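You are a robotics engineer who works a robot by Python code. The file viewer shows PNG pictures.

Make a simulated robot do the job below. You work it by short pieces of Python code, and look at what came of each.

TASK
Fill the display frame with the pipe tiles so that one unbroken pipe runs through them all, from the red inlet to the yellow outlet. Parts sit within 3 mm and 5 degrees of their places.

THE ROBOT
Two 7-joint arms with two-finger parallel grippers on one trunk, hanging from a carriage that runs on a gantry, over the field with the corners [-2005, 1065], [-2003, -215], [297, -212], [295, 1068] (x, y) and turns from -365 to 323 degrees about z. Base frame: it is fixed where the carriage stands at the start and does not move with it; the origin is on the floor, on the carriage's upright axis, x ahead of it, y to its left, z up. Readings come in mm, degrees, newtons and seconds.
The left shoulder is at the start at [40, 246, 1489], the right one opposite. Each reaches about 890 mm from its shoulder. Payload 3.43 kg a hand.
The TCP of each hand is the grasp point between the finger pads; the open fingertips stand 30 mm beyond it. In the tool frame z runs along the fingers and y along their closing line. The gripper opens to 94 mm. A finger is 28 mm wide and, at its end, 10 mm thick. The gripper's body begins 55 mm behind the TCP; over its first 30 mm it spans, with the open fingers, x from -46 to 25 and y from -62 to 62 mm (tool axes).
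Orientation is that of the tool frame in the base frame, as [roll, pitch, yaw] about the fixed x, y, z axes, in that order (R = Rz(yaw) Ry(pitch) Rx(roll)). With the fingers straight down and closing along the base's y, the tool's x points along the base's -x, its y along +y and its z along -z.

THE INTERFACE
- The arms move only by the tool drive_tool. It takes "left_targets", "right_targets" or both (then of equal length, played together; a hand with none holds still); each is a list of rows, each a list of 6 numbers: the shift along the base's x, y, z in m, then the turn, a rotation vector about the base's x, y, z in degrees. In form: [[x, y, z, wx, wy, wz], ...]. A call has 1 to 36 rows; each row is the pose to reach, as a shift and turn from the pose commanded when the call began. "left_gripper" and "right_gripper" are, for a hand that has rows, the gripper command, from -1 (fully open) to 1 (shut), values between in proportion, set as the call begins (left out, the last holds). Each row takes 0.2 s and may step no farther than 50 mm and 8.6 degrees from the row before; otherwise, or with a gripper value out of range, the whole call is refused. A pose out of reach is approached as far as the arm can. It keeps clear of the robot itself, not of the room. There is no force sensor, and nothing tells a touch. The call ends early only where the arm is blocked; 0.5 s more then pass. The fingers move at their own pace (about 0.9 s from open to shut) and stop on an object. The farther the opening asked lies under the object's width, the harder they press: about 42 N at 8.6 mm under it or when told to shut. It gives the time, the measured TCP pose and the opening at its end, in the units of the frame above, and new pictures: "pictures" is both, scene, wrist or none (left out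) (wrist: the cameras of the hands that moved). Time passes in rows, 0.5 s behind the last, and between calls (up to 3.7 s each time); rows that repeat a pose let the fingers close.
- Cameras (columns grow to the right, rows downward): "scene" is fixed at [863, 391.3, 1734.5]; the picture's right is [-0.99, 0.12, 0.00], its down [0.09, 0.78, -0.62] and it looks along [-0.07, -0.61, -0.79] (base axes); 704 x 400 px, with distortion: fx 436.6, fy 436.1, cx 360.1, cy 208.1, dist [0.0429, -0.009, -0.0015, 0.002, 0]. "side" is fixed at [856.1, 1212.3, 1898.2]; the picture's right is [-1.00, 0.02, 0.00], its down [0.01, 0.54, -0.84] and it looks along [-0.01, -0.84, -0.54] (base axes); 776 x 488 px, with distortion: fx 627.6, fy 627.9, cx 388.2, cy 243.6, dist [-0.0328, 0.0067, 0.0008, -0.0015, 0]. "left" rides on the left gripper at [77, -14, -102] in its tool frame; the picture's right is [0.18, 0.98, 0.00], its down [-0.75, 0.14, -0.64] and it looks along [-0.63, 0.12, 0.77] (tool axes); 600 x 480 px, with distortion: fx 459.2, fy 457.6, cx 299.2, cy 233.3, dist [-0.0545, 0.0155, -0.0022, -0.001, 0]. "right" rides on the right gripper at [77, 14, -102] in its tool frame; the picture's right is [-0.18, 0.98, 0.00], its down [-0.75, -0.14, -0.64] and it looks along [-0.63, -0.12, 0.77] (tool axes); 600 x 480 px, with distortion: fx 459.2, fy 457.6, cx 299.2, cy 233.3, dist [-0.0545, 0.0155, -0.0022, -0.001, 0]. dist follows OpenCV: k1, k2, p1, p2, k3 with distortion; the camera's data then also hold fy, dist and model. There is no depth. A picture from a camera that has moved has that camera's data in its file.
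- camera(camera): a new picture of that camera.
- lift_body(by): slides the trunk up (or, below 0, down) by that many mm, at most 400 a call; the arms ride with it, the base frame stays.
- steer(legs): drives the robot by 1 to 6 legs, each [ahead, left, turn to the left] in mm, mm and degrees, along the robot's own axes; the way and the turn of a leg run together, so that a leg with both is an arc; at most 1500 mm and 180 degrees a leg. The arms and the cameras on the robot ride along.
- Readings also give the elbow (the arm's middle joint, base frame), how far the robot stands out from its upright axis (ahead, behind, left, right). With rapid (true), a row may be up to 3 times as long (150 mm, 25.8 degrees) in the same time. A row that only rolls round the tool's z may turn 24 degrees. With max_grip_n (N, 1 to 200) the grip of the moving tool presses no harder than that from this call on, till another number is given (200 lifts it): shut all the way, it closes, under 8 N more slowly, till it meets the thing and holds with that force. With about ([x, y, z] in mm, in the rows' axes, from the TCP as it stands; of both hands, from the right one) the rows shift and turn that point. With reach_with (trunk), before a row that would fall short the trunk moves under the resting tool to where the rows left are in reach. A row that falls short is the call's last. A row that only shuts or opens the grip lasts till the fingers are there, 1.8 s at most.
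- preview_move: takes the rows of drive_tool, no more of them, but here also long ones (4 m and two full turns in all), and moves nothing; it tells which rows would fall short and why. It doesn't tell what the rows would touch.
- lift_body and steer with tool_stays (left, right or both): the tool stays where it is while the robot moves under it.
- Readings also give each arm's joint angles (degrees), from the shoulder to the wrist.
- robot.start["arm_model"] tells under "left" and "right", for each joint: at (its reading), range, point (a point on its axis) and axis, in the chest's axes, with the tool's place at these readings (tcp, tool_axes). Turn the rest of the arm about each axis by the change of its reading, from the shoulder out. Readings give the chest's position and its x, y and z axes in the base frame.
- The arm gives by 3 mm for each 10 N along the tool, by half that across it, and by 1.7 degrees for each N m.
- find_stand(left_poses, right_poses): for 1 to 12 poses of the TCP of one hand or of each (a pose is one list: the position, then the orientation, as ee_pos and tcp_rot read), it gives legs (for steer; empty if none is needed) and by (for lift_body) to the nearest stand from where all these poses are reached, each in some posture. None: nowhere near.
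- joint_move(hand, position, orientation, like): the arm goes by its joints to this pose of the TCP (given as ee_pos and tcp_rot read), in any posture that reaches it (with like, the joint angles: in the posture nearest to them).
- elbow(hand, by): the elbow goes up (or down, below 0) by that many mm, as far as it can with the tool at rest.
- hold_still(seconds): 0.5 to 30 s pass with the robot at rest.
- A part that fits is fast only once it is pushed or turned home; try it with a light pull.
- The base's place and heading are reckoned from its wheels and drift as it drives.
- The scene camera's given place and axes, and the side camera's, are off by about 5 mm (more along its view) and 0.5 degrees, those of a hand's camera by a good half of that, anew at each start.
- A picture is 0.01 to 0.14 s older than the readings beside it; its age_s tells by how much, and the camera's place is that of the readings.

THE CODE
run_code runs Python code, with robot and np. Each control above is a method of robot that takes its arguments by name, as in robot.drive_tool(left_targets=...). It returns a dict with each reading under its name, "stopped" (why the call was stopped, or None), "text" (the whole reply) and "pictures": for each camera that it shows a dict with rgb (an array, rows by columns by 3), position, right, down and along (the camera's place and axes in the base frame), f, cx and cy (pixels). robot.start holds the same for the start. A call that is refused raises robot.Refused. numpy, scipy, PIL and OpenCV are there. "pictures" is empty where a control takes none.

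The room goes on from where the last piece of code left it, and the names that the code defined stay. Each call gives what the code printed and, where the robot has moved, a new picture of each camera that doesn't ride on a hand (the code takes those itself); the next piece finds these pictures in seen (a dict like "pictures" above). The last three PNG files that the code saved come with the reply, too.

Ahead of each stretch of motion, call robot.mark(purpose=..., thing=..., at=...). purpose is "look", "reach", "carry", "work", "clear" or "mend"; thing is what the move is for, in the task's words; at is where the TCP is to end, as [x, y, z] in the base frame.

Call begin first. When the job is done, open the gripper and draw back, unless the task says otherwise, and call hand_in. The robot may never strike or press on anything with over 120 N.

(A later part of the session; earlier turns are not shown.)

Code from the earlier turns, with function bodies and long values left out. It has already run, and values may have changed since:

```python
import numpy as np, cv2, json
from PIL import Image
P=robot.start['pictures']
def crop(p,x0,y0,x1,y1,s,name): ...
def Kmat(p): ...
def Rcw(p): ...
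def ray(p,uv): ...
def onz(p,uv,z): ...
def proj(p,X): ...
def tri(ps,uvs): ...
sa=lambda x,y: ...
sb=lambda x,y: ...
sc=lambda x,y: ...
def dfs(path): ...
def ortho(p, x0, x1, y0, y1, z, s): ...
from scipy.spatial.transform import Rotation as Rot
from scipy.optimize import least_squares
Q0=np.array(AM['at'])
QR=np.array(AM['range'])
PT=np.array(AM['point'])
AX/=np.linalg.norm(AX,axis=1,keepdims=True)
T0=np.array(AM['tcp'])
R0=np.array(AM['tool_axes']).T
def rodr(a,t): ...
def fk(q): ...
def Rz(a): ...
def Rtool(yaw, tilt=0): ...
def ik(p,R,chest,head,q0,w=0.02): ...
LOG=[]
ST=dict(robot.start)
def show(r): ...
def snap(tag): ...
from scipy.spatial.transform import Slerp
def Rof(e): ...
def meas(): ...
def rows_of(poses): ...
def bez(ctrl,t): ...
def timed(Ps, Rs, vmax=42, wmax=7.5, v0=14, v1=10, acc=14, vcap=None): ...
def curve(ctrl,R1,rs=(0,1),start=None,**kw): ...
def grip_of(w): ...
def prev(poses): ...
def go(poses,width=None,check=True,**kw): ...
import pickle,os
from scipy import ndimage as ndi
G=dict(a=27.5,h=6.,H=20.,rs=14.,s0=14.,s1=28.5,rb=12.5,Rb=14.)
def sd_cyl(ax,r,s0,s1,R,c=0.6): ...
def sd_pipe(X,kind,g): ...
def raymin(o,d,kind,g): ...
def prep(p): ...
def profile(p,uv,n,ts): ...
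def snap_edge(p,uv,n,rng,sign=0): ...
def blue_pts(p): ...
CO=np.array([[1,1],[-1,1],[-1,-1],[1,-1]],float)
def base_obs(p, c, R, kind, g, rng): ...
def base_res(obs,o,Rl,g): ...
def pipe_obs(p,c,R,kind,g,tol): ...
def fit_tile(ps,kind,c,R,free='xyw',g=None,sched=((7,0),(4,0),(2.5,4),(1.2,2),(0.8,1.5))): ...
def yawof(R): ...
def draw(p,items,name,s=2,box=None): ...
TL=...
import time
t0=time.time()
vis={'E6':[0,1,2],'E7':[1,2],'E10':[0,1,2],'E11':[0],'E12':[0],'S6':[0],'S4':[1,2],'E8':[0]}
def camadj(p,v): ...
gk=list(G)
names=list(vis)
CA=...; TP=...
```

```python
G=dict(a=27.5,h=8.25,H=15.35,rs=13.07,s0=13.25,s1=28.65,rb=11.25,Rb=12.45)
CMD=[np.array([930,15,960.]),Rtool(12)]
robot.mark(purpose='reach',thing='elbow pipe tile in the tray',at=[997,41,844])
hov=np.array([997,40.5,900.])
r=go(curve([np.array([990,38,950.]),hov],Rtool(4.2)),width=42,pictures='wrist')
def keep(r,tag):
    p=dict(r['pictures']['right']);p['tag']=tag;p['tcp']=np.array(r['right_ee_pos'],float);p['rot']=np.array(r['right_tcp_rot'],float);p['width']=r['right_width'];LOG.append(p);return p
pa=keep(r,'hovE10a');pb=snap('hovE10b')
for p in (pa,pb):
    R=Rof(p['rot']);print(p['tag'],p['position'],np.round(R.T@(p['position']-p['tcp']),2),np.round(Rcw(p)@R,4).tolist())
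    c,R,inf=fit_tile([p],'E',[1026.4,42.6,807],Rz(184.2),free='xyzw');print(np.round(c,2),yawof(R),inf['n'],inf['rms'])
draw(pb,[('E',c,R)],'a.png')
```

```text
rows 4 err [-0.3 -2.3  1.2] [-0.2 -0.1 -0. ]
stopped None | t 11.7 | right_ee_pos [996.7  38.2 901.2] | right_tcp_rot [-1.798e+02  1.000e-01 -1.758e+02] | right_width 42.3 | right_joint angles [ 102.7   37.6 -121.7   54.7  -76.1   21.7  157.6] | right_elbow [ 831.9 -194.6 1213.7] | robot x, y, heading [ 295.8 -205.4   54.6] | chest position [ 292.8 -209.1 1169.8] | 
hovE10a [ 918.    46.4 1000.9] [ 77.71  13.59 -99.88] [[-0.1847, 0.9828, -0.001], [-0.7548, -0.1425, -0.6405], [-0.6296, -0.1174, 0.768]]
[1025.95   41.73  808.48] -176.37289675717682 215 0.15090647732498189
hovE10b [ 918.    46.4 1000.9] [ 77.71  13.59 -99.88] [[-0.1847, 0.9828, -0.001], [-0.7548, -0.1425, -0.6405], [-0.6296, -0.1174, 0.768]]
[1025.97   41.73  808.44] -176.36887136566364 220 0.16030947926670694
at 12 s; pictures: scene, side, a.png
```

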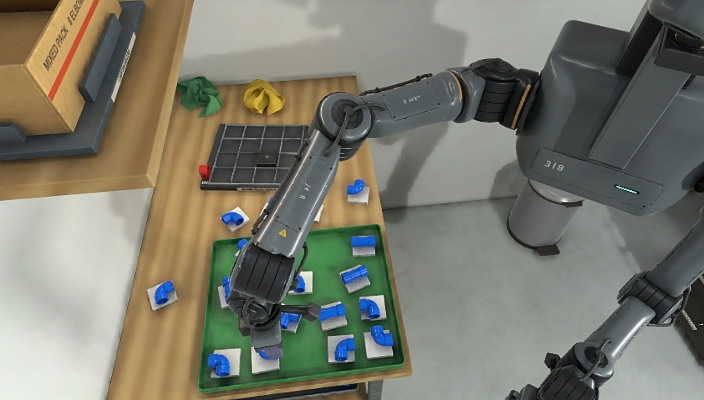

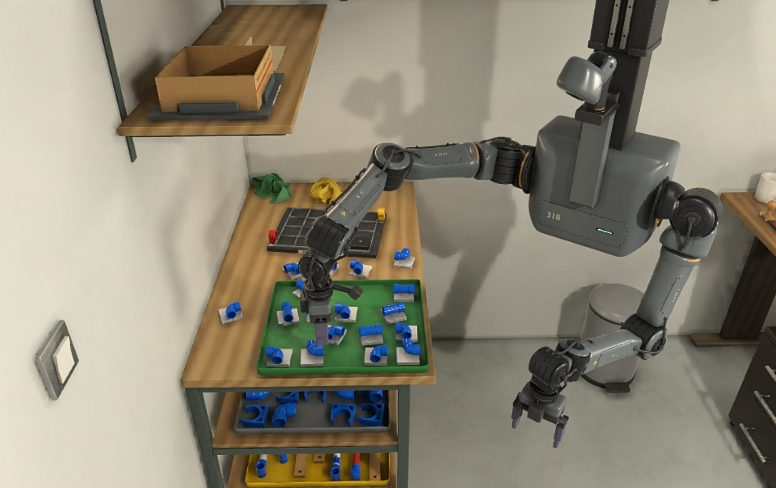

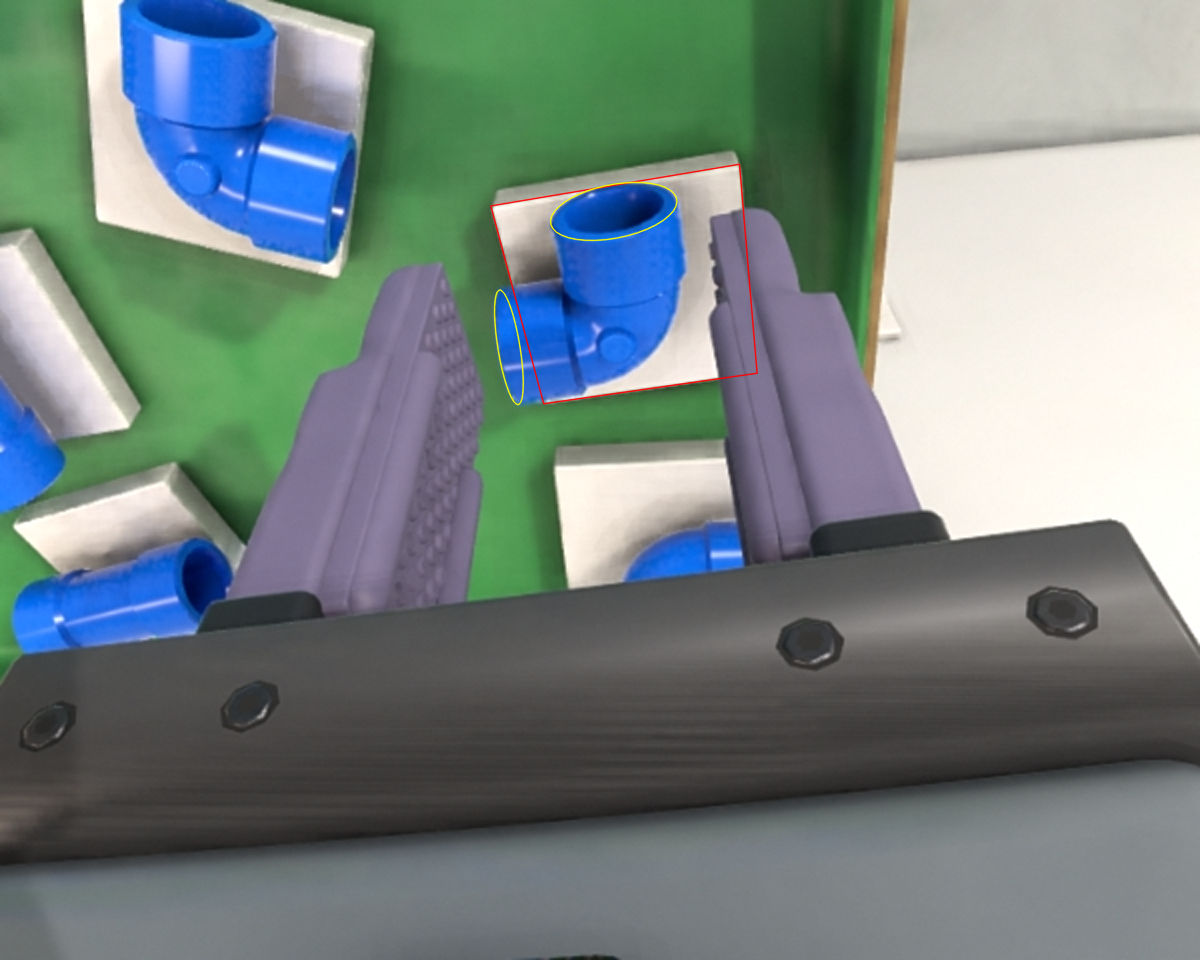

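```python
def mount_stats():
    U=[];seenp=set()
    for p in LOG:
        k=tuple(p['position'])
        if k in seenp:continue
        seenp.add(k);R=Rof(p['rot']);U.append((R.T@(p['position']-p['tcp']),(Rcw(p)@R).T))
    return np.mean([u[0] for u in U],0),Rot.from_matrix([u[1] for u in U]).mean().as_matrix(),len(U)
ps=dict(P['right']);ps['tcp']=np.array(robot.start['right_ee_pos']);ps['rot']=np.array(robot.start['right_tcp_rot']);ps['width']=94.2;ps['tag']='start';LOG.append(ps)
mt,mR,n=mount_stats();print(mt,mR.T,n)
def toolcam(p,t=None,R=None):
    prep(p);q=dict(p);t=mt if t is None else t;R=mR if R is None else R
    q['position']=t;q['right'],q['down'],q['along']=R.T;return q
def fingers(w):
    o=[]
    for s in(-1,1):
        o.append(np.array([[14,s*w/2,-30],[14,s*w/2,30],[-14,s*w/2,30],[-14,s*w/2,-30]],float));o.append(np.array([[14,s*w/2,30],[14,s*(w/2+10),30],[14,s*(w/2+10),5]],float))
    return o
mt0=np.array([77,14,-102.])
draw(toolcam(pb,mt0),fingers(42.3),'a.png',5,(150,80,440,300))
draw(toolcam(LOG[1],mt0),fingers(94.2),'b.png',3,(60,70,530,320))
print(r['right_joint angles'],r['right_ee_pos'],r['right_tcp_rot'])
```

```text
[  78.00299913   14.23228059 -101.45172018] [[-1.84613978e-01  9.82810848e-01 -7.18938434e-04]
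 [-7.53788001e-01 -1.42062998e-01 -6.41577550e-01]
 [-6.30651511e-01 -1.17902256e-01  7.67057840e-01]] 5
[102.7, 37.6, -121.7, 54.7, -76.1, 21.7, 157.6] [996.7, 38.2, 901.2] [-179.8, 0.1, -175.8]
at 12 s; pictures: a.png, b.png
```

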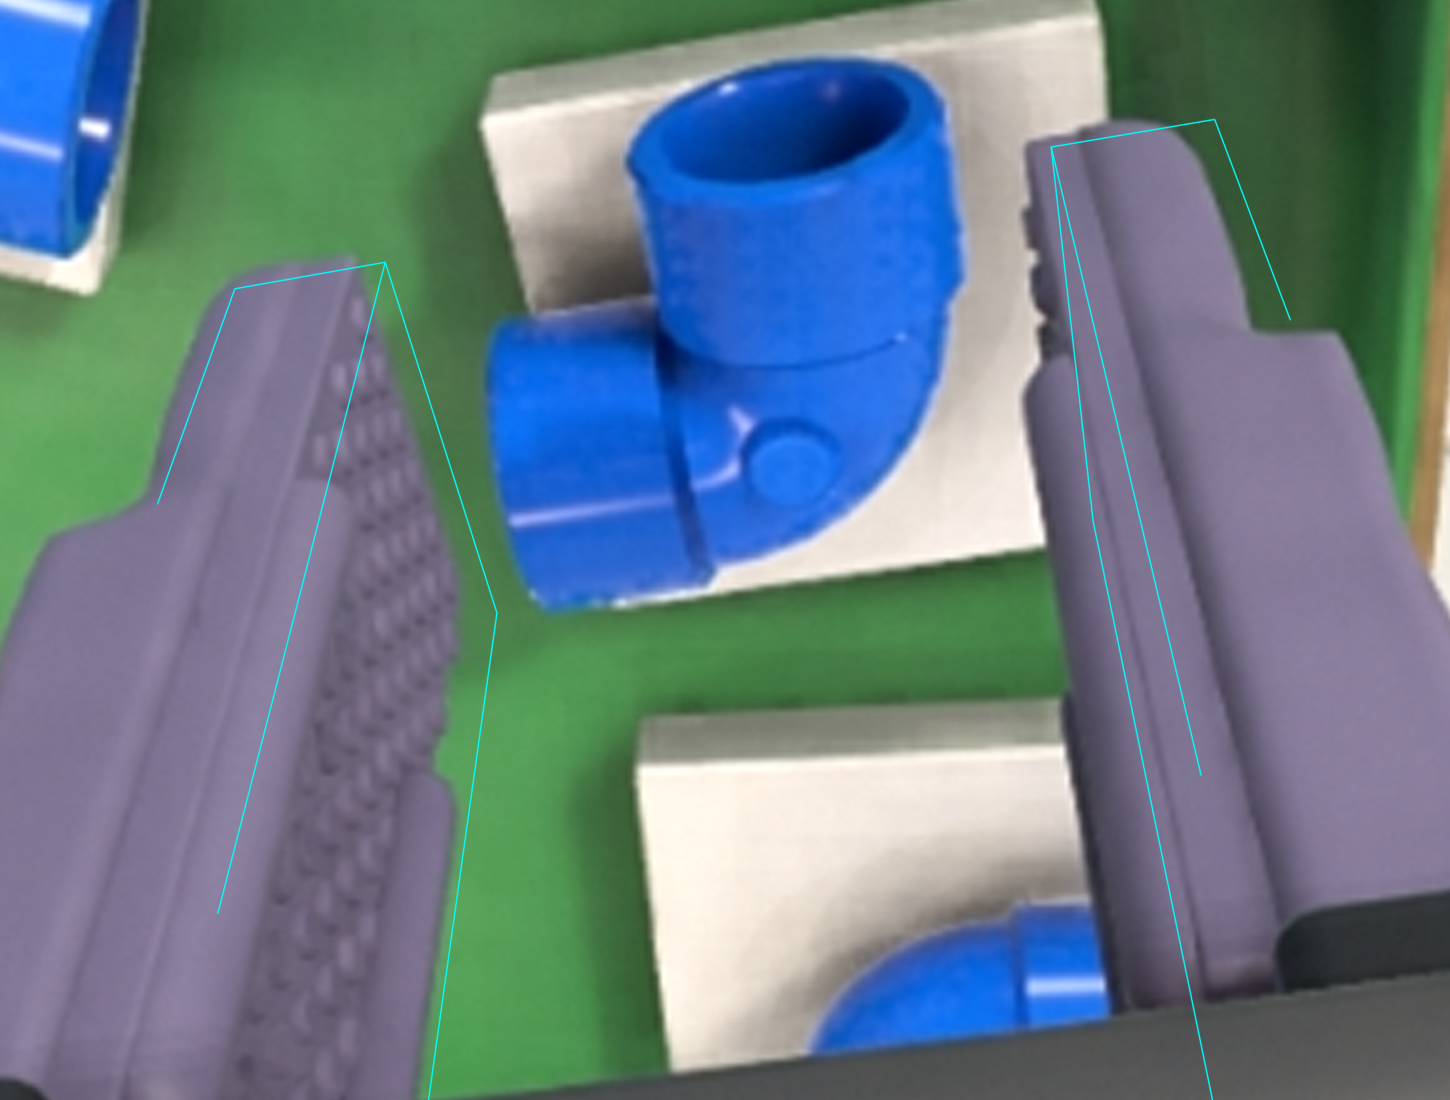

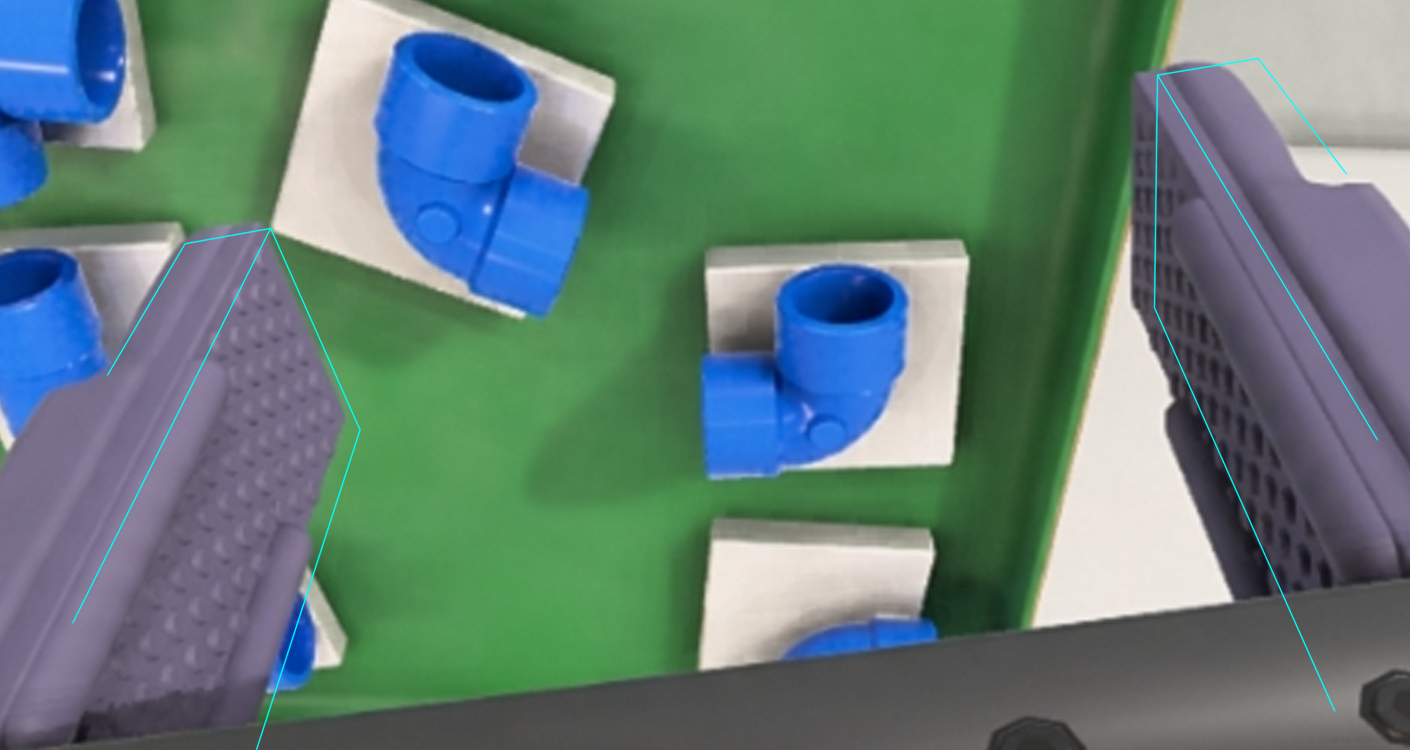

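```python
from scipy.sparse import lil_matrix
mt=np.array([77.3,14.1,-101.8])
HE=np.zeros(6)   # mount correction in tool axes
def rv(v): return Rot.from_rotvec(v,degrees=True).as_matrix()
def tcp_of(p):
    R1=Rof(p['rot']);R2=Rcw(p).T@mR.T;R=Rot.from_matrix([R1,R2]).mean().as_matrix()
    return (p['tcp']+p['position']-R@mt)/2,R
def camfrom(p,t,R,he=None):
    he=HE if he is None else he
    q=dict(p);q['position']=t+R@(mt+he[:3]);q['right'],q['down'],q['along']=(R@rv(he[3:])@mR).T;return q
def cal(p):
    prep(p);blue_pts(p);return camfrom(p,*p.get('pose',None) or tcp_of(p))
def linobs(p,c,R,kind,tol=0.8,rng=1.5):
    # -> local points, pixels, pixel normals
    L=[];Q=[];N=[];o=R.T@(p['position']-c)
    q,d=pipe_obs(p,c,R,kind,G,tol)
    if len(q):
        dl=d@R;t0=dl@(np.array([0,0,G['H']])-o);ts=t0[:,None]+np.arange(-36,36.1,.15)[None]
        s=sd_pipe(o+dl[:,None]*ts[...,None],kind,G);i=s.argmin(1);k=np.arange(len(q));X=o+dl*ts[k,i][:,None]
        gr=np.stack([(sd_pipe(X+e*.2,kind,G)-sd_pipe(X-e*.2,kind,G))/.4 for e in np.eye(3)],1)
        gr-=dl*(gr*dl).sum(1,keepdims=True);gn=np.linalg.norm(gr,axis=1,keepdims=True);gr/=gn+1e-9
        X=X-gr*s[k,i][:,None];tg=np.cross(gr,dl);t=proj(p,(X+tg)@R.T+c)-proj(p,X@R.T+c);t/=np.linalg.norm(t,axis=1,keepdims=True)+1e-9
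        ok=gn[:,0]>.5;L.append(X[ok]);Q.append(q[ok]);N.append(np.c_[t[:,1],-t[:,0]][ok])
    for i,lev,q,d in base_obs(p,c,R,kind,G,rng):
        A=np.r_[CO[i]*G['a'],-lev*G['h']];e=np.r_[(CO[(i+1)%4]-CO[i])/2,0];dl=d@R
        b=dl@e;s=((o-A)@e-b*(dl@(o-A)))/(1-b*b);X=A+s[:,None]*e
        t=proj(p,(X+e)@R.T+c)-proj(p,X@R.T+c);t/=np.linalg.norm(t,axis=1,keepdims=True)
        L.append(X);Q.append(q);N.append(np.c_[t[:,1],-t[:,0]])
    if not L:return None
    return np.vstack(L),np.vstack(Q),np.vstack(N)
FP=[(42.3,-1,1,(352,257),5,(150,80)),(42.3,-1,-1,(459,590),5,(150,80)),(42.3,1,1,(1028,143),5,(150,80)),(94.2,-1,1,(261,223),3,(60,70)),(94.2,-1,-1,(346,413),3,(60,70)),(94.2,1,1,(1135,74),3,(60,70)),(94.2,1,-1,(1133,297),3,(60,70))]
def finger_res(he,fx):
    q=camfrom(LOG[0],np.zeros(3),np.eye(3),he);r=[]
    for w,sy,sx,uv,s,o in FP: r+=list((proj(q,[sx*(13.5+fx[0]),sy*(w/2+fx[1]),30+fx[2]])[0]-(np.array(uv)/s+o-.5))/.7)
    return np.r_[r,fx/[.7,.5,.4]]
OBS=[]  # (view index, object name, L,Q,N)
OBJ={}  # name -> [c,R,zgroup]
def add_view(i,names,free='xyzw',verbose=True):
    p=cal(LOG[i]);out={}
    for k in names:
        c,R,zg=OBJ[k];c2,R2,inf=fit_tile([p],k[0],c,R,free='xyw',sched=((6,0),(3.5,0),(2.5,4)))
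        c2,R2,inf=fit_tile([p],k[0],c2,R2,free=free,sched=((1.2,2),(.8,1.5)))
        lo=linobs(p,c2,R2,k[0])
        if verbose:print(i,k,np.round(c2,1),round(yawof(R2),1),inf['n'],round(inf['rms'],2))
        if lo is not None and inf['n']>60 and inf['rms']<.35:OBS.append((i,k,*lo));out[k]=(c2,R2)
    return out
ZG={'tray':807.,'wood':804.};SC=[1.0]
def BA(verbose=True):
    global HE
    vs=sorted({o[0] for o in OBS});ns=sorted({o[1] for o in OBS});zs=list(ZG)
    iv={v:10+len(zs)+6*j for j,v in enumerate(vs)};io={k:10+len(zs)+6*len(vs)+3*j for j,k in enumerate(ns)};n=10+len(zs)+6*len(vs)+3*len(ns)
    pri={v:tcp_of(LOG[v]) for v in vs};x0=np.zeros(n);x0[:6]=HE;x0[9]=100*(SC[0]-1);x0[10:10+len(zs)]=[ZG[z] for z in zs]
    for k in ns:x0[io[k]:io[k]+3]=[*OBJ[k][0][:2],yawof(OBJ[k][1])]
    def pose(x,v):a=x[iv[v]:iv[v]+6];return pri[v][0]+a[:3],rv(a[3:])@pri[v][1]
    def op(x,k):a=x[io[k]:io[k]+3];return np.array([a[0],a[1],x[10+zs.index(OBJ[k][2])]]),Rz(a[2])
    def blk(x,o):
        v,k,L,Q,N=o;c,R=op(x,k);q=camfrom(LOG[v],*pose(x,v),x[:6])
        e=((proj(q,(L*(1+x[9]/100))@R.T+c)-Q)*N).sum(1);return np.sign(e)*np.sqrt(2*.5*(np.sqrt(.25+e*e)-.5))/1.2
    def pr(x):return np.r_[x[:6]/[2.5,2.5,3,.3,.3,.3],finger_res(x[:6],x[6:9]),x[9]/2,(x[10:10+len(zs)]-[ZG[z] for z in zs])/20,np.concatenate([x[iv[v]:iv[v]+6]/[.5,.5,.5,.12,.12,.12] for v in vs])]
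    x=x0
    for it in range(7):
        Hh=np.zeros((n,n));g=np.zeros(n)
        for fn,idx in [(pr,list(range(10+len(zs)+6*len(vs))))]+[((lambda x,o=o:blk(x,o)),[*range(6),9,10+zs.index(OBJ[o[1]][2]),*range(iv[o[0]],iv[o[0]]+6),*range(io[o[1]],io[o[1]]+3)]) for o in OBS]:
            r0=fn(x);J=[]
            for j in idx:y=x.copy();y[j]+=1e-3;J.append((fn(y)-r0)/1e-3)
            J=np.array(J);Hh[np.ix_(idx,idx)]+=J@J.T;g[idx]+=J@r0
        dx=-np.linalg.solve(Hh+1e-6*np.eye(n),g);x=x+dx*(1 if it in(0,) else .8)
    sd=np.sqrt(np.diag(np.linalg.inv(Hh)))
    HE=x[:6].copy();SC[0]=1+x[9]/100
    for j,z in enumerate(zs):ZG[z]=x[10+j]
    for v in vs:LOG[v]['pose']=pose(x,v)
    for k in ns:OBJ[k][0],OBJ[k][1]=op(x,k)
    for k in OBJ:OBJ[k][0][2]=ZG[OBJ[k][2]]
    if verbose:
        print('HE',np.round(HE,2),'sd',np.round(sd[:6],2),'fing',np.round(x[6:9],2),'scale',round(SC[0],4),round(sd[9],2),{z:round(v,2) for z,v in ZG.items()},np.round(sd[10:10+len(zs)],2))
        for v in vs:print(' view',v,LOG[v]['tag'],np.round(x[iv[v]:iv[v]+6],2))
        for k in ns:print(' ',k,np.round(OBJ[k][0],1),round(yawof(OBJ[k][1]),1),np.round(sd[io[k]:io[k]+3],2))
for k,v in TL.items():OBJ[k]=[np.array([v[0]+2,v[1]-6,807.]),Rz(v[2]),'wood' if k in('E1','E2','E3','E4','E5') else 'tray']
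add_view(0,['E6','E10','E11','E12','S6','E8']);add_view(1,['E6','E7','E10','S4']);add_view(2,['E6','E7','E10','S4']);add_view(4,['E10','E7','S3'])
BA();print(np.round(finger_res(HE,np.zeros(3)),1))
```

```text
0 E6 [ 945.6 -123.7  811.5] -4.2 143 0.19
0 E10 [1021.8   40.2  814.6] -175.9 112 0.19
0 E11 [867.   42.4 810.9] 87.3 192 0.14
0 E12 [787.6  42.3 811.3] 180.0 175 0.18
0 S6 [879.9 -32.8 810.7] 8.5 197 0.16
0 E8 [788.  -40.4 810.2] -1.9 111 0.24
1 E6 [ 945.5 -124.2  810.9] -4.5 213 0.16
1 E7 [977.4 -41.2 810.8] 67.8 211 0.17
1 E10 [1024.8   41.7  811.3] -176.3 186 0.18
1 S4 [1023.1 -122.7  813.5] 3.9 92 0.18
2 E6 [ 945.9 -123.4  810.7] -4.5 213 0.17
2 E7 [977.8 -40.4 810.6] 67.8 211 0.17
2 E10 [1025.2   42.5  811.2] -176.2 185 0.18
2 S4 [1024.4 -122.9  811.6] 3.7 93 0.18
4 E10 [1026.3   41.9  809.5] -176.4 220 0.16
4 E7 [978.5 -40.9 809.6] 67.9 201 0.18
4 S3 [1103.  -114.5  809.3] 102.6 119 0.2
HE [ 0.86  2.21 -4.46  0.13 -0.03 -0.16] sd [0.5  0.31 0.84 0.09 0.09 0.12] fing [0.11 0.88 0.08] scale 1.0097 0.34 {'tray': np.float64(812.89), 'wood': np.float64(804.0)} [ 1.15 20.  ]
 view 0 afterSteer [-0.11 -0.09  0.12  0.04  0.01 -0.05]
 view 1 way1 [ 0.43  0.19 -0.29  0.07  0.    0.02]
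 view 2 way2 [ 0.08 -0.36 -0.18 -0.01  0.01 -0.  ]
 view 4 hovE10b [-0.33  0.32  0.37 -0.    0.    0.01]
  E10 [1026.    44.3  812.9] -176.1 [0.78 0.39 0.19]
  E11 [866.2  44.3 812.9] 87.4 [0.54 0.42 0.32]
  E12 [786.   44.2 812.9] -179.9 [0.55 0.53 0.31]
  E6 [ 946.3 -123.4  812.9] -4.3 [0.6  0.51 0.19]
  E7 [978.1 -39.5 812.9] 68.0 [0.63 0.35 0.18]
  E8 [786.3 -39.7 812.9] -1.8 [0.53 0.45 0.35]
  S3 [1103.9 -113.4  812.9] 102.9 [1.01 0.74 0.35]
  S4 [1026.1 -123.4  812.9] 3.9 [0.77 0.6  0.34]
  S6 [879.2 -31.7 812.9] 8.6 [0.51 0.34 0.27]
[ 4.5 -0.1  4.2 -0.7 -4.4  1.2  3.   0.   2.5  0.2 -4.2  1.6 -3.4 -0.5
  0.   0.   0. ]
at 12 s; pictures: none, as the robot has not moved
```

```python
def rescale():
    s=SC[0]
    for k in G:G[k]*=s
    for j,o in enumerate(OBS):
        if o[1][0] in 'ES':OBS[j]=(o[0],o[1],o[2]*s,o[3],o[4])
    SC[0]=1.
rescale();print(G)
def grasp_pose(k,leg,flip,tilt=0,off=30.,deep=8.):
    # leg: 0/1 (elbow port at tile yaw / yaw+90); flip 0: camera on the free side, 1: on the tile side
    c,R,_=OBJ[k];a=yawof(R)+90*leg
    Rt=Rtool(a+(0 if flip else 180),tilt)
    ax=c+Rz(a)@np.array([off if k[0]=='E' else 0,0,G['H']])
    return ax-Rt[:,2]*(30-deep),Rt
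CMD=[LOG[4]['pose'][0].copy(),LOG[4]['pose'][1].copy()];print(CMD[0],yawof(CMD[1]))
gp,gR=grasp_pose('E10',0,0);print(gp)
robot.mark(purpose='reach',thing='elbow pipe tile in the tray',at=[float(v) for v in gp])
r=go(curve([gp+[0,0,35],gp+[0,0,20],gp],gR,rs=(0,.5),vmax=25,v1=6,acc=8),pictures='wrist')
p=keep(r,'atE10');out=add_view(len(LOG)-1,['E10','E7'])
q=cal(p);t,R=tcp_of(p)
for k,(c,Rr) in out.items():print(k,'in tool',np.round(R.T@(c-t),2))
draw(q,[('E',*out['E10'])]+[f@R.T+t for f in fingers(42.3)],'a.png')
```

```text
{'a': np.float64(27.76541664830705), 'h': np.float64(8.329624994492114), 'H': np.float64(15.498150747327752), 'rs': np.float64(13.196145294304477), 's0': np.float64(13.377882566911579), 's1': np.float64(28.926515889963525), 'rb': np.float64(11.358579537943793), 'Rb': np.float64(12.570161355324464)}
[996.14619456  38.25685752 900.57956156] -175.79212498680232
[996.05415016  42.24743254 850.39231169]
rows 4 err [ 0.7  1.6 -0.9] [ 0.3 -0.2 -0.1]
stopped None | t 13.0 | right_ee_pos [996.8  43.8 849.5] | right_tcp_rot [ 179.7    0.2 -176.2] | right_width 42.3 | right_joint angles [  97.7   36.4 -123.2   52.9  -69.9   21.8  159.8] | right_elbow [ 828.4 -186.2 1189.5] | robot x, y, heading [ 295.8 -205.4   54.6] | chest position [ 292.8 -208.6 1167.6] | 
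6 E10 [1025.6   44.8  811.9] -175.8 174 0.18
6 E7 [977.8 -38.9 812.1] 68.0 226 0.13
E10 in tool [-29.21  -1.05  37.37]
E7 in tool [ 24.06 -81.45  36.62]
at 13 s; pictures: scene, side, a.png
```

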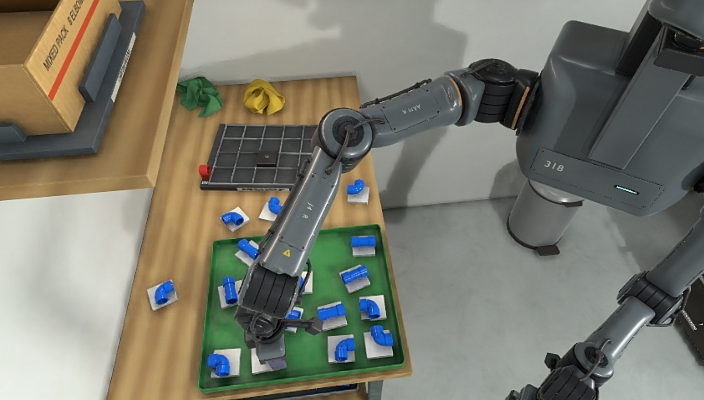

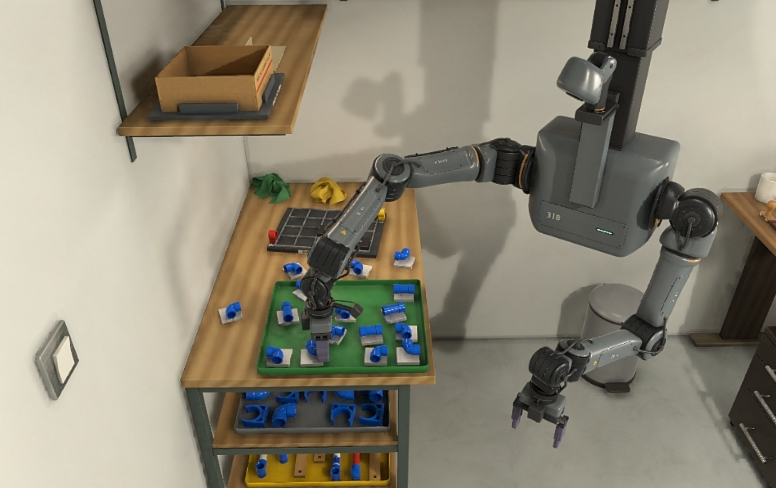

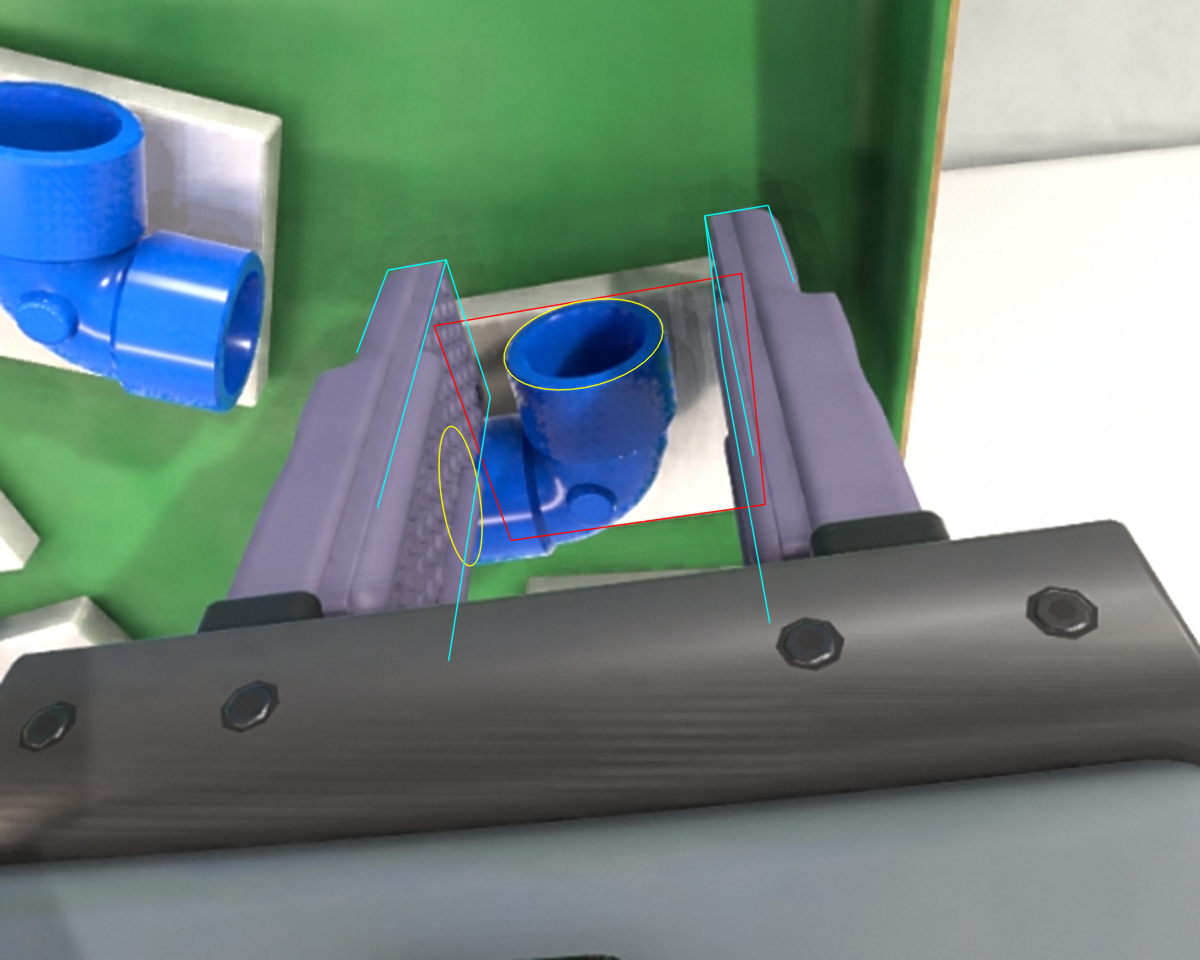

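```python
def rounded(pts,rad):
    pts=[np.array(p,float) for p in pts];out=[pts[0][None]];last=pts[0]
    def line(a,b):
        n=max(2,int(np.linalg.norm(b-a)/1.5));return np.linspace(a,b,n)[1:]
    for i in range(1,len(pts)-1):
        a,b,c=pts[i-1:i+2];ri,ro=rad[i-1];la=np.linalg.norm(b-last);lc=np.linalg.norm(c-b)
        A=b+(a-b)/np.linalg.norm(a-b)*min(ri,la);C=b+(c-b)/lc*min(ro,lc*(.5 if i<len(pts)-2 else 1))
        if np.linalg.norm(A-last)>.1:out.append(line(last,A))
        out.append(bez([A,b,C],np.linspace(0,1,60)[1:]));last=C
    if np.linalg.norm(pts[-1]-last)>.1:out.append(line(last,pts[-1]))
    return np.vstack(out)
def path(pts,rad,R1,s_in=0,s_out=0,dyaw=None,**kw):
    Ps=rounded([CMD[0]]+list(pts),rad);s=np.r_[0,np.cumsum(np.linalg.norm(np.diff(Ps,axis=0),axis=1))]
    u=np.clip((s-s_in)/(s[-1]-s_in-s_out),0,1)
    y0=np.degrees(np.arctan2(-CMD[1][0,1],CMD[1][1,1]));y1=np.degrees(np.arctan2(-R1[0,1],R1[1,1]))
    if dyaw is None:dyaw=(y1-y0+180)%360-180
    else:dyaw=dyaw+((y1-y0-dyaw+180)%360-180)
    Rs=Rot.from_euler('z',(y0+u*dyaw)[:,None],degrees=True)*Slerp([0,1],Rot.from_matrix([Rz(-y0)@CMD[1],Rz(-y1)@R1]))(u)
    return timed(Ps,Rs,**kw)
def inhand(p,kind,c0,R0,free='xyzuvw',verbose=True):
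    prep(p);blue_pts(p);q=camfrom(p,np.zeros(3),np.eye(3))
    c,R,inf=fit_tile([q],kind,c0,R0,free='xyw',sched=((3,0),(2,3)))
    c,R,inf=fit_tile([q],kind,c,R,free=free,sched=((1.5,2.5),(1,2),(.7,1.5)))
    if verbose:print('in hand',np.round(c,2),'turned',np.round(Rot.from_matrix(R@R0.T).as_rotvec(degrees=True),2),inf['n'],round(inf['rms'],2))
    return c,R
hc0,hR0=R.T@(out['E10'][0]-t),R.T@out['E10'][1]
r=go([tuple(CMD)],width=14,pictures='wrist',check=False);p=keep(r,'gripE10')
hc,hR=inhand(p,'E',hc0,hR0)
draw(camfrom(p,np.zeros(3),np.eye(3)),[('E',hc,hR)],'a.png',4,(150,80,450,320))
if 21<r['right_width']<28:
    hov=np.array([1063,-474,918.])
    robot.mark(purpose='carry',thing='elbow pipe tile to the display frame',at=[1063,-474,860])
    r=go(path([np.r_[CMD[0][:2],925],hov],[(45,70)],Rtool(-7),s_in=50),pictures='wrist')
    if r:
        p=keep(r,'hov31');hc,hR=inhand(p,'E',hc,hR);draw(camfrom(p,np.zeros(3),np.eye(3)),[('E',hc,hR)],'b.png')
```

```text
rows 1 err [ 0.8  1.6 -0.8] [ 0.3 -0.2 -0.1]
stopped None | t 13.7 | right_ee_pos [996.9  43.8 849.6] | right_tcp_rot [ 179.7    0.2 -176.2] | right_width 25.8 | right_joint angles [  97.7   36.4 -123.1   52.9  -69.9   21.8  159.8] | right_elbow [ 828.4 -186.2 1189.5] | robot x, y, heading [ 295.8 -205.4   54.6] | chest position [ 292.9 -208.6 1167.6] | 
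in hand [-29.43   0.21  37.87] turned [-1.09 -0.16 -0.02] 77 0.15
NOT MOVED: right hand would fall short: row 10, 11, 12, 13, 14, 15, 16 (row 10: joint 3, 5 at its end (1 is at the shoulder); short by 15.0 mm and 0.0 degrees; another posture of the arm reaches the last pose; with reach_with the robot looks for a place from which the rows are in reach)
at 14 s; pictures: scene, side, a.png
```

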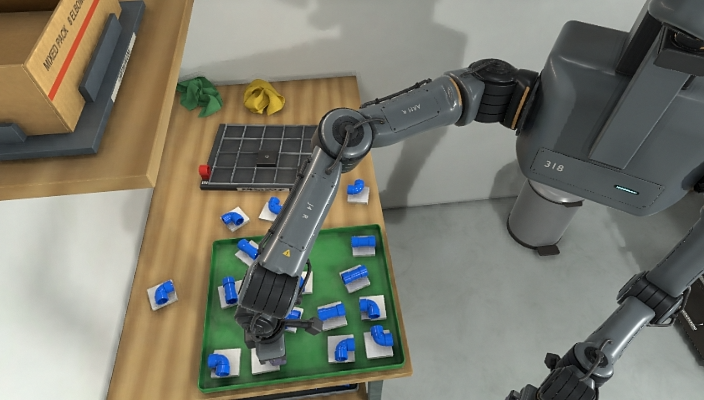

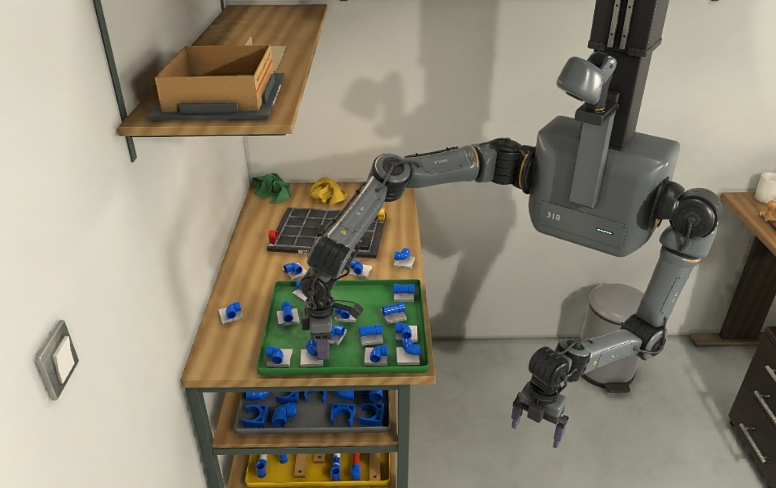

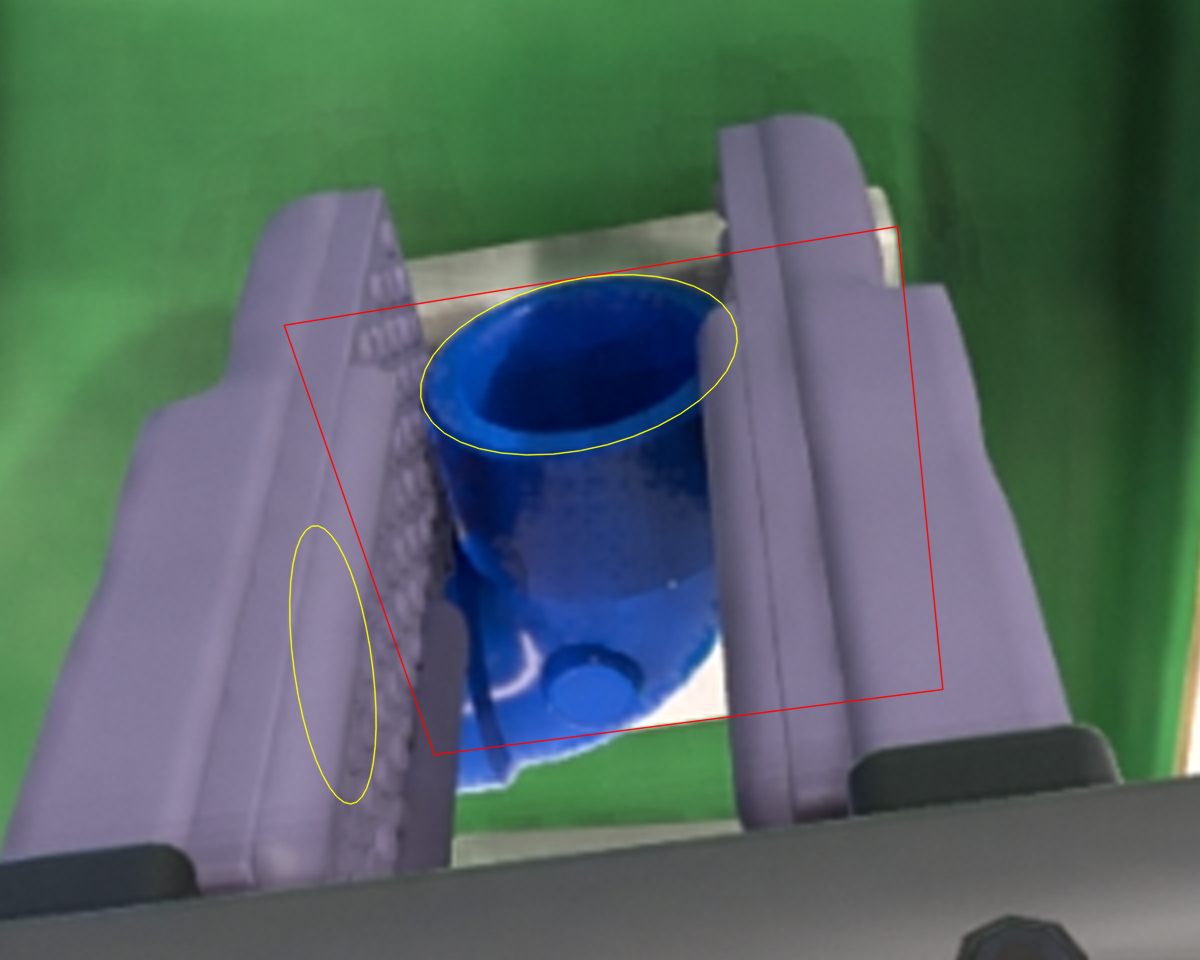

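```python
def fkJ(q):
    R=np.eye(3);t=np.zeros(3);pts=[];ax=[]
    for i in range(7):
        pts.append(R@PT[i]+t);ax.append(R@AX[i])
        Ri=rodr(AX[i],np.radians(q[i]-Q0[i])); t=t+R@(PT[i]-Ri@PT[i]); R=R@Ri
    p=R@T0+t;pts=np.array(pts);ax=np.array(ax)
    return p,R@R0,np.vstack([np.cross(ax,p-pts).T,200*ax.T])*np.pi/180,pts
def step(q,pc,Rc,m=.5):
    lo=QR[:,0]+m;hi=QR[:,1]-m
    for it in range(25):
        p,R,J,pts=fkJ(q);D=Rc@R.T;e=np.r_[pc-p,100*np.array([D[2,1]-D[1,2],D[0,2]-D[2,0],D[1,0]-D[0,1]])]
        en=np.linalg.norm(e)
        if en<.3:break
        if en>15:e=e*15/en
        fr=np.ones(7,bool);dq=np.zeros(7)
        for _ in range(4):
            Jf=J[:,fr];dq[fr]=Jf.T@np.linalg.solve(Jf@Jf.T+.02*np.eye(6),e-J[:,~fr]@dq[~fr])
            bad=fr&((q+dq<lo)|(q+dq>hi))
            if not bad.any():break
            dq[bad]=(np.clip(q+dq,lo,hi)-q)[bad];fr&=~bad
        mx=np.abs(dq).max();q=np.clip(q+dq*min(1,8/(mx+1e-9)),lo,hi)
    return q,en,pts
def sim(q,poses,chest,head):
    out=[];Rh=Rz(-head);q=np.array(q,float)
    for i,(p,R) in enumerate(poses):
        ch=chest[i] if np.ndim(chest)==2 else chest
        q,e,pts=step(q,Rh@(p-ch),Rh@R);out.append((q,e,Rh.T@pts[3]+ch))
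    return out
def summ(o,q0=None):
    Q=np.array([a[0] for a in o]);d=np.abs(np.diff(Q,axis=0)).max() if len(Q)>1 else 0
    return f"end {np.round(Q[-1]).astype(int).tolist()} err {max(a[1] for a in o):.1f} maxstep {d:.0f} J2max {Q[:,1].max():.0f} J4min {Q[:,3].min():.0f} J7 {Q[:,6].min():.0f}..{Q[:,6].max():.0f} elbow z {min(a[2][2] for a in o):.0f}"
HEAD=54.85;CH=np.array([293.1,-208.9,1488.5])
o=sim(Q0,curve([np.array([930,15,960.])],Rtool(12),start=(np.array([796,-28,999.4]),Rtool(55))),CH,HEAD);print(summ(o),'real 52 35 -61 43 -70 -24 129')
o=sim([52.4,34.7,-60.6,42.9,-70.4,-23.6,129],[(np.array([930,15,960.]),Rtool(12))]*20,CH-np.outer(np.linspace(16,320,20),[0,0,1]),HEAD);print(summ(o),'real 111 48 -115 80 -83 15 162')
o=sim([111.3,48.1,-115.2,79.7,-83.5,15.5,162.3],curve([np.array([990,38,950.]),np.array([997,40.5,900])],Rtool(4.2),start=(np.array([930,15,960.]),Rtool(12))),CH-[0,0,319],HEAD);print(summ(o),'real 103 38 -122 55 -76 22 158')
qn=np.array(ST['right_joint angles']);save=list(CMD)
for up in (70,100,130,160):
    CMD[0]=save[0]+[0,0,up]
    ps=path([np.array([1075,-200,918.]),np.array([1063,-474,918.])],[(150,150)],Rtool(-7))
    o=sim(qn,ps+curve([np.array([1063,-474,860.])],Rtool(-7),start=ps[-1]),np.array([293,-209,1167.6+up]),HEAD);print(up,summ(o))
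    for a in o[::2]:print('    ',np.round(a[0]),round(a[1],1),np.round(a[2]))
CMD[0]=save[0]
```

```text
end [48, 33, -49, 43, -72, -32, 124] err 0.2 maxstep 8 J2max 45 J4min 43 J7 119..125 elbow z 1297 real 52 35 -61 43 -70 -24 129
end [112, 48, -116, 80, -84, 16, 162] err 0.0 maxstep 6 J2max 50 J4min 47 J7 132..162 elbow z 1248 real 111 48 -115 80 -83 15 162
end [101, 38, -119, 54, -77, 20, 156] err 0.1 maxstep 11 J2max 46 J4min 54 J7 156..160 elbow z 1211 real 103 38 -122 55 -76 22 158
70 end [105, 96, -127, 60, -70, 10, 118] err 0.2 maxstep 6 J2max 99 J4min 56 J7 114..159 elbow z 1217
     [  99.   40. -123.   56.  -70.   21.  159.] 0.0 [ 837. -204. 1262.]
     [ 101.   50. -124.   63.  -70.   18.  157.] 0.1 [ 852. -263. 1266.]
     [ 104.   60. -126.   67.  -70.   16.  153.] 0.1 [ 856. -322. 1267.]
     [ 108.   69. -128.   69.  -72.   13.  146.] 0.2 [ 851. -378. 1263.]
     [ 112.   79. -130.   70.  -75.   10.  139.] 0.2 [ 838. -431. 1253.]
     [ 117.   88. -129.   69.  -79.    5.  130.] 0.2 [ 817. -479. 1236.]
     [ 117.   96. -123.   64.  -84.    0.  120.] 0.2 [ 794. -514. 1218.]
     [ 109.   99. -115.   60.  -83.    1.  114.] 0.0 [ 785. -527. 1218.]
     [ 106.   97. -124.   60.  -74.    7.  117.] 0.0 [ 790. -520. 1217.]
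100 end [109, 93, -140, 59, -62, 15, 122] err 0.3 maxstep 7 J2max 98 J4min 56 J7 115..159 elbow z 1243
     [  98.   39. -123.   56.  -70.   21.  159.] 0.0 [ 837. -203. 1291.]
     [ 100.   49. -124.   63.  -69.   18.  157.] 0.1 [ 852. -260. 1291.]
     [ 101.   59. -126.   66.  -68.   16.  153.] 0.1 [ 857. -317. 1289.]
     [ 104.   68. -128.   68.  -68.   14.  147.] 0.1 [ 853. -372. 1284.]
     [ 107.   77. -130.   69.  -69.   12.  140.] 0.2 [ 840. -424. 1277.]
     [ 111.   87. -130.   68.  -73.    8.  132.] 0.2 [ 820. -473. 1264.]
     [ 113.   95. -127.   64.  -77.    4.  121.] 0.1 [ 798. -510. 1249.]
     [ 113.   98. -125.   60.  -78.    3.  115.] 0.0 [ 788. -523. 1243.]
     [ 111.   95. -136.   59.  -67.   11.  120.] 0.0 [ 797. -511. 1245.]
130 end [99, 89, -142, 58, -51, 21, 129] err 0.2 maxstep 8 J2max 95 J4min 56 J7 118..159 elbow z 1277
     [  98.   39. -123.   56.  -70.   21.  159.] 0.0 [ 837. -203. 1320.]
     [  98.   49. -124.   62.  -68.   18.  158.] 0.1 [ 852. -258. 1316.]
     [  99.   58. -126.   65.  -66.   16.  153.] 0.1 [ 857. -311. 1310.]
     [ 100.   67. -128.   67.  -64.   14.  148.] 0.1 [ 854. -364. 1305.]
     [ 102.   76. -130.   68.  -64.   13.  142.] 0.1 [ 844. -414. 1300.]
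     [ 105.   85. -131.   67.  -66.   11.  134.] 0.2 [ 825. -463. 1292.]
     [ 107.   92. -130.   64.  -69.    9.  124.] 0.1 [ 804. -501. 1281.]
     [ 107.   95. -129.   60.  -70.   10.  118.] 0.0 [ 794. -515. 1277.]
     [ 101.   91. -139.   59.  -56.   18.  126.] 0.0 [ 806. -496. 1278.]
160 end [87, 84, -142, 57, -40, 26, 137] err 0.2 maxstep 9 J2max 92 J4min 55 J7 123..159 elbow z 1300
     [  98.   39. -123.   55.  -69.   21.  159.] 0.0 [ 836. -202. 1348.]
     [  97.   48. -124.   61.  -67.   18.  158.] 0.1 [ 851. -254. 1341.]
     [  96.   57. -126.   64.  -63.   16.  154.] 0.1 [ 857. -304. 1331.]
     [  96.   65. -128.   65.  -61.   15.  149.] 0.1 [ 856. -353. 1324.]
     [  96.   73. -130.   66.  -59.   15.  144.] 0.1 [ 847. -402. 1320.]
     [  98.   82. -131.   66.  -59.   14.  137.] 0.1 [ 831. -449. 1317.]
     [  99.   89. -132.   63.  -60.   14.  128.] 0.1 [ 811. -488. 1311.]
     [  99.   92. -132.   59.  -61.   16.  123.] 0.0 [ 802. -503. 1308.]
     [  91.   86. -140.   58.  -46.   24.  133.] 0.0 [ 816. -478. 1304.]
at 14 s; pictures: none, as the robot has not moved
```

```python
def plane(p,a,b):
    d=ray(p,np.array([a,b],float)/2-.25);n=np.cross(d[0],d[1]);n/=np.linalg.norm(n);return n,n@p['position']
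A=[plane(cal(LOG[0]),(480,600),(875,300)),plane(cal(LOG[4]),(895,0),(862,385)),plane(cal(LOG[1]),(938,0),(808,555))]
for x in (850,1000,1100):
    print('rim +y',x,np.linalg.lstsq(np.array([n[1:] for n,d in A]),np.array([d-n[0]*x for n,d in A]),rcond=None)[0])
for z in (820,825):
    print(z,'rim -x',np.round(onz(cal(LOG[0]),np.array([[832,0],[965,175]])/2,z),1).tolist(),'rim +x',np.round(onz(cal(LOG[1]),np.array([[5,628],[300,617]])/2,z),1).tolist())
crop(LOG[1],0,270,300,330,4,'a.png');crop(LOG[4],330,0,470,200,5,'b.png');crop(LOG[0],380,0,520,140,6,'c.png')
```

```text
rim +y 850 [ 98.56329202 822.5802062 ]
rim +y 1000 [ 97.41460369 826.23268582]
rim +y 1100 [ 96.64881146 828.66767223]
820 rim -x [[736.6, 9.3, 820.0], [737.7, 82.5, 820.0]] rim +x [[1150.9, -227.2, 820.0], [1138.8, -100.2, 820.0]]
825 rim -x [[736.6, 7.7, 825.0], [737.7, 79.6, 825.0]] rim +x [[1144.8, -222.3, 825.0], [1133.0, -97.9, 825.0]]
at 14 s; pictures: a.png, b.png, c.png
```

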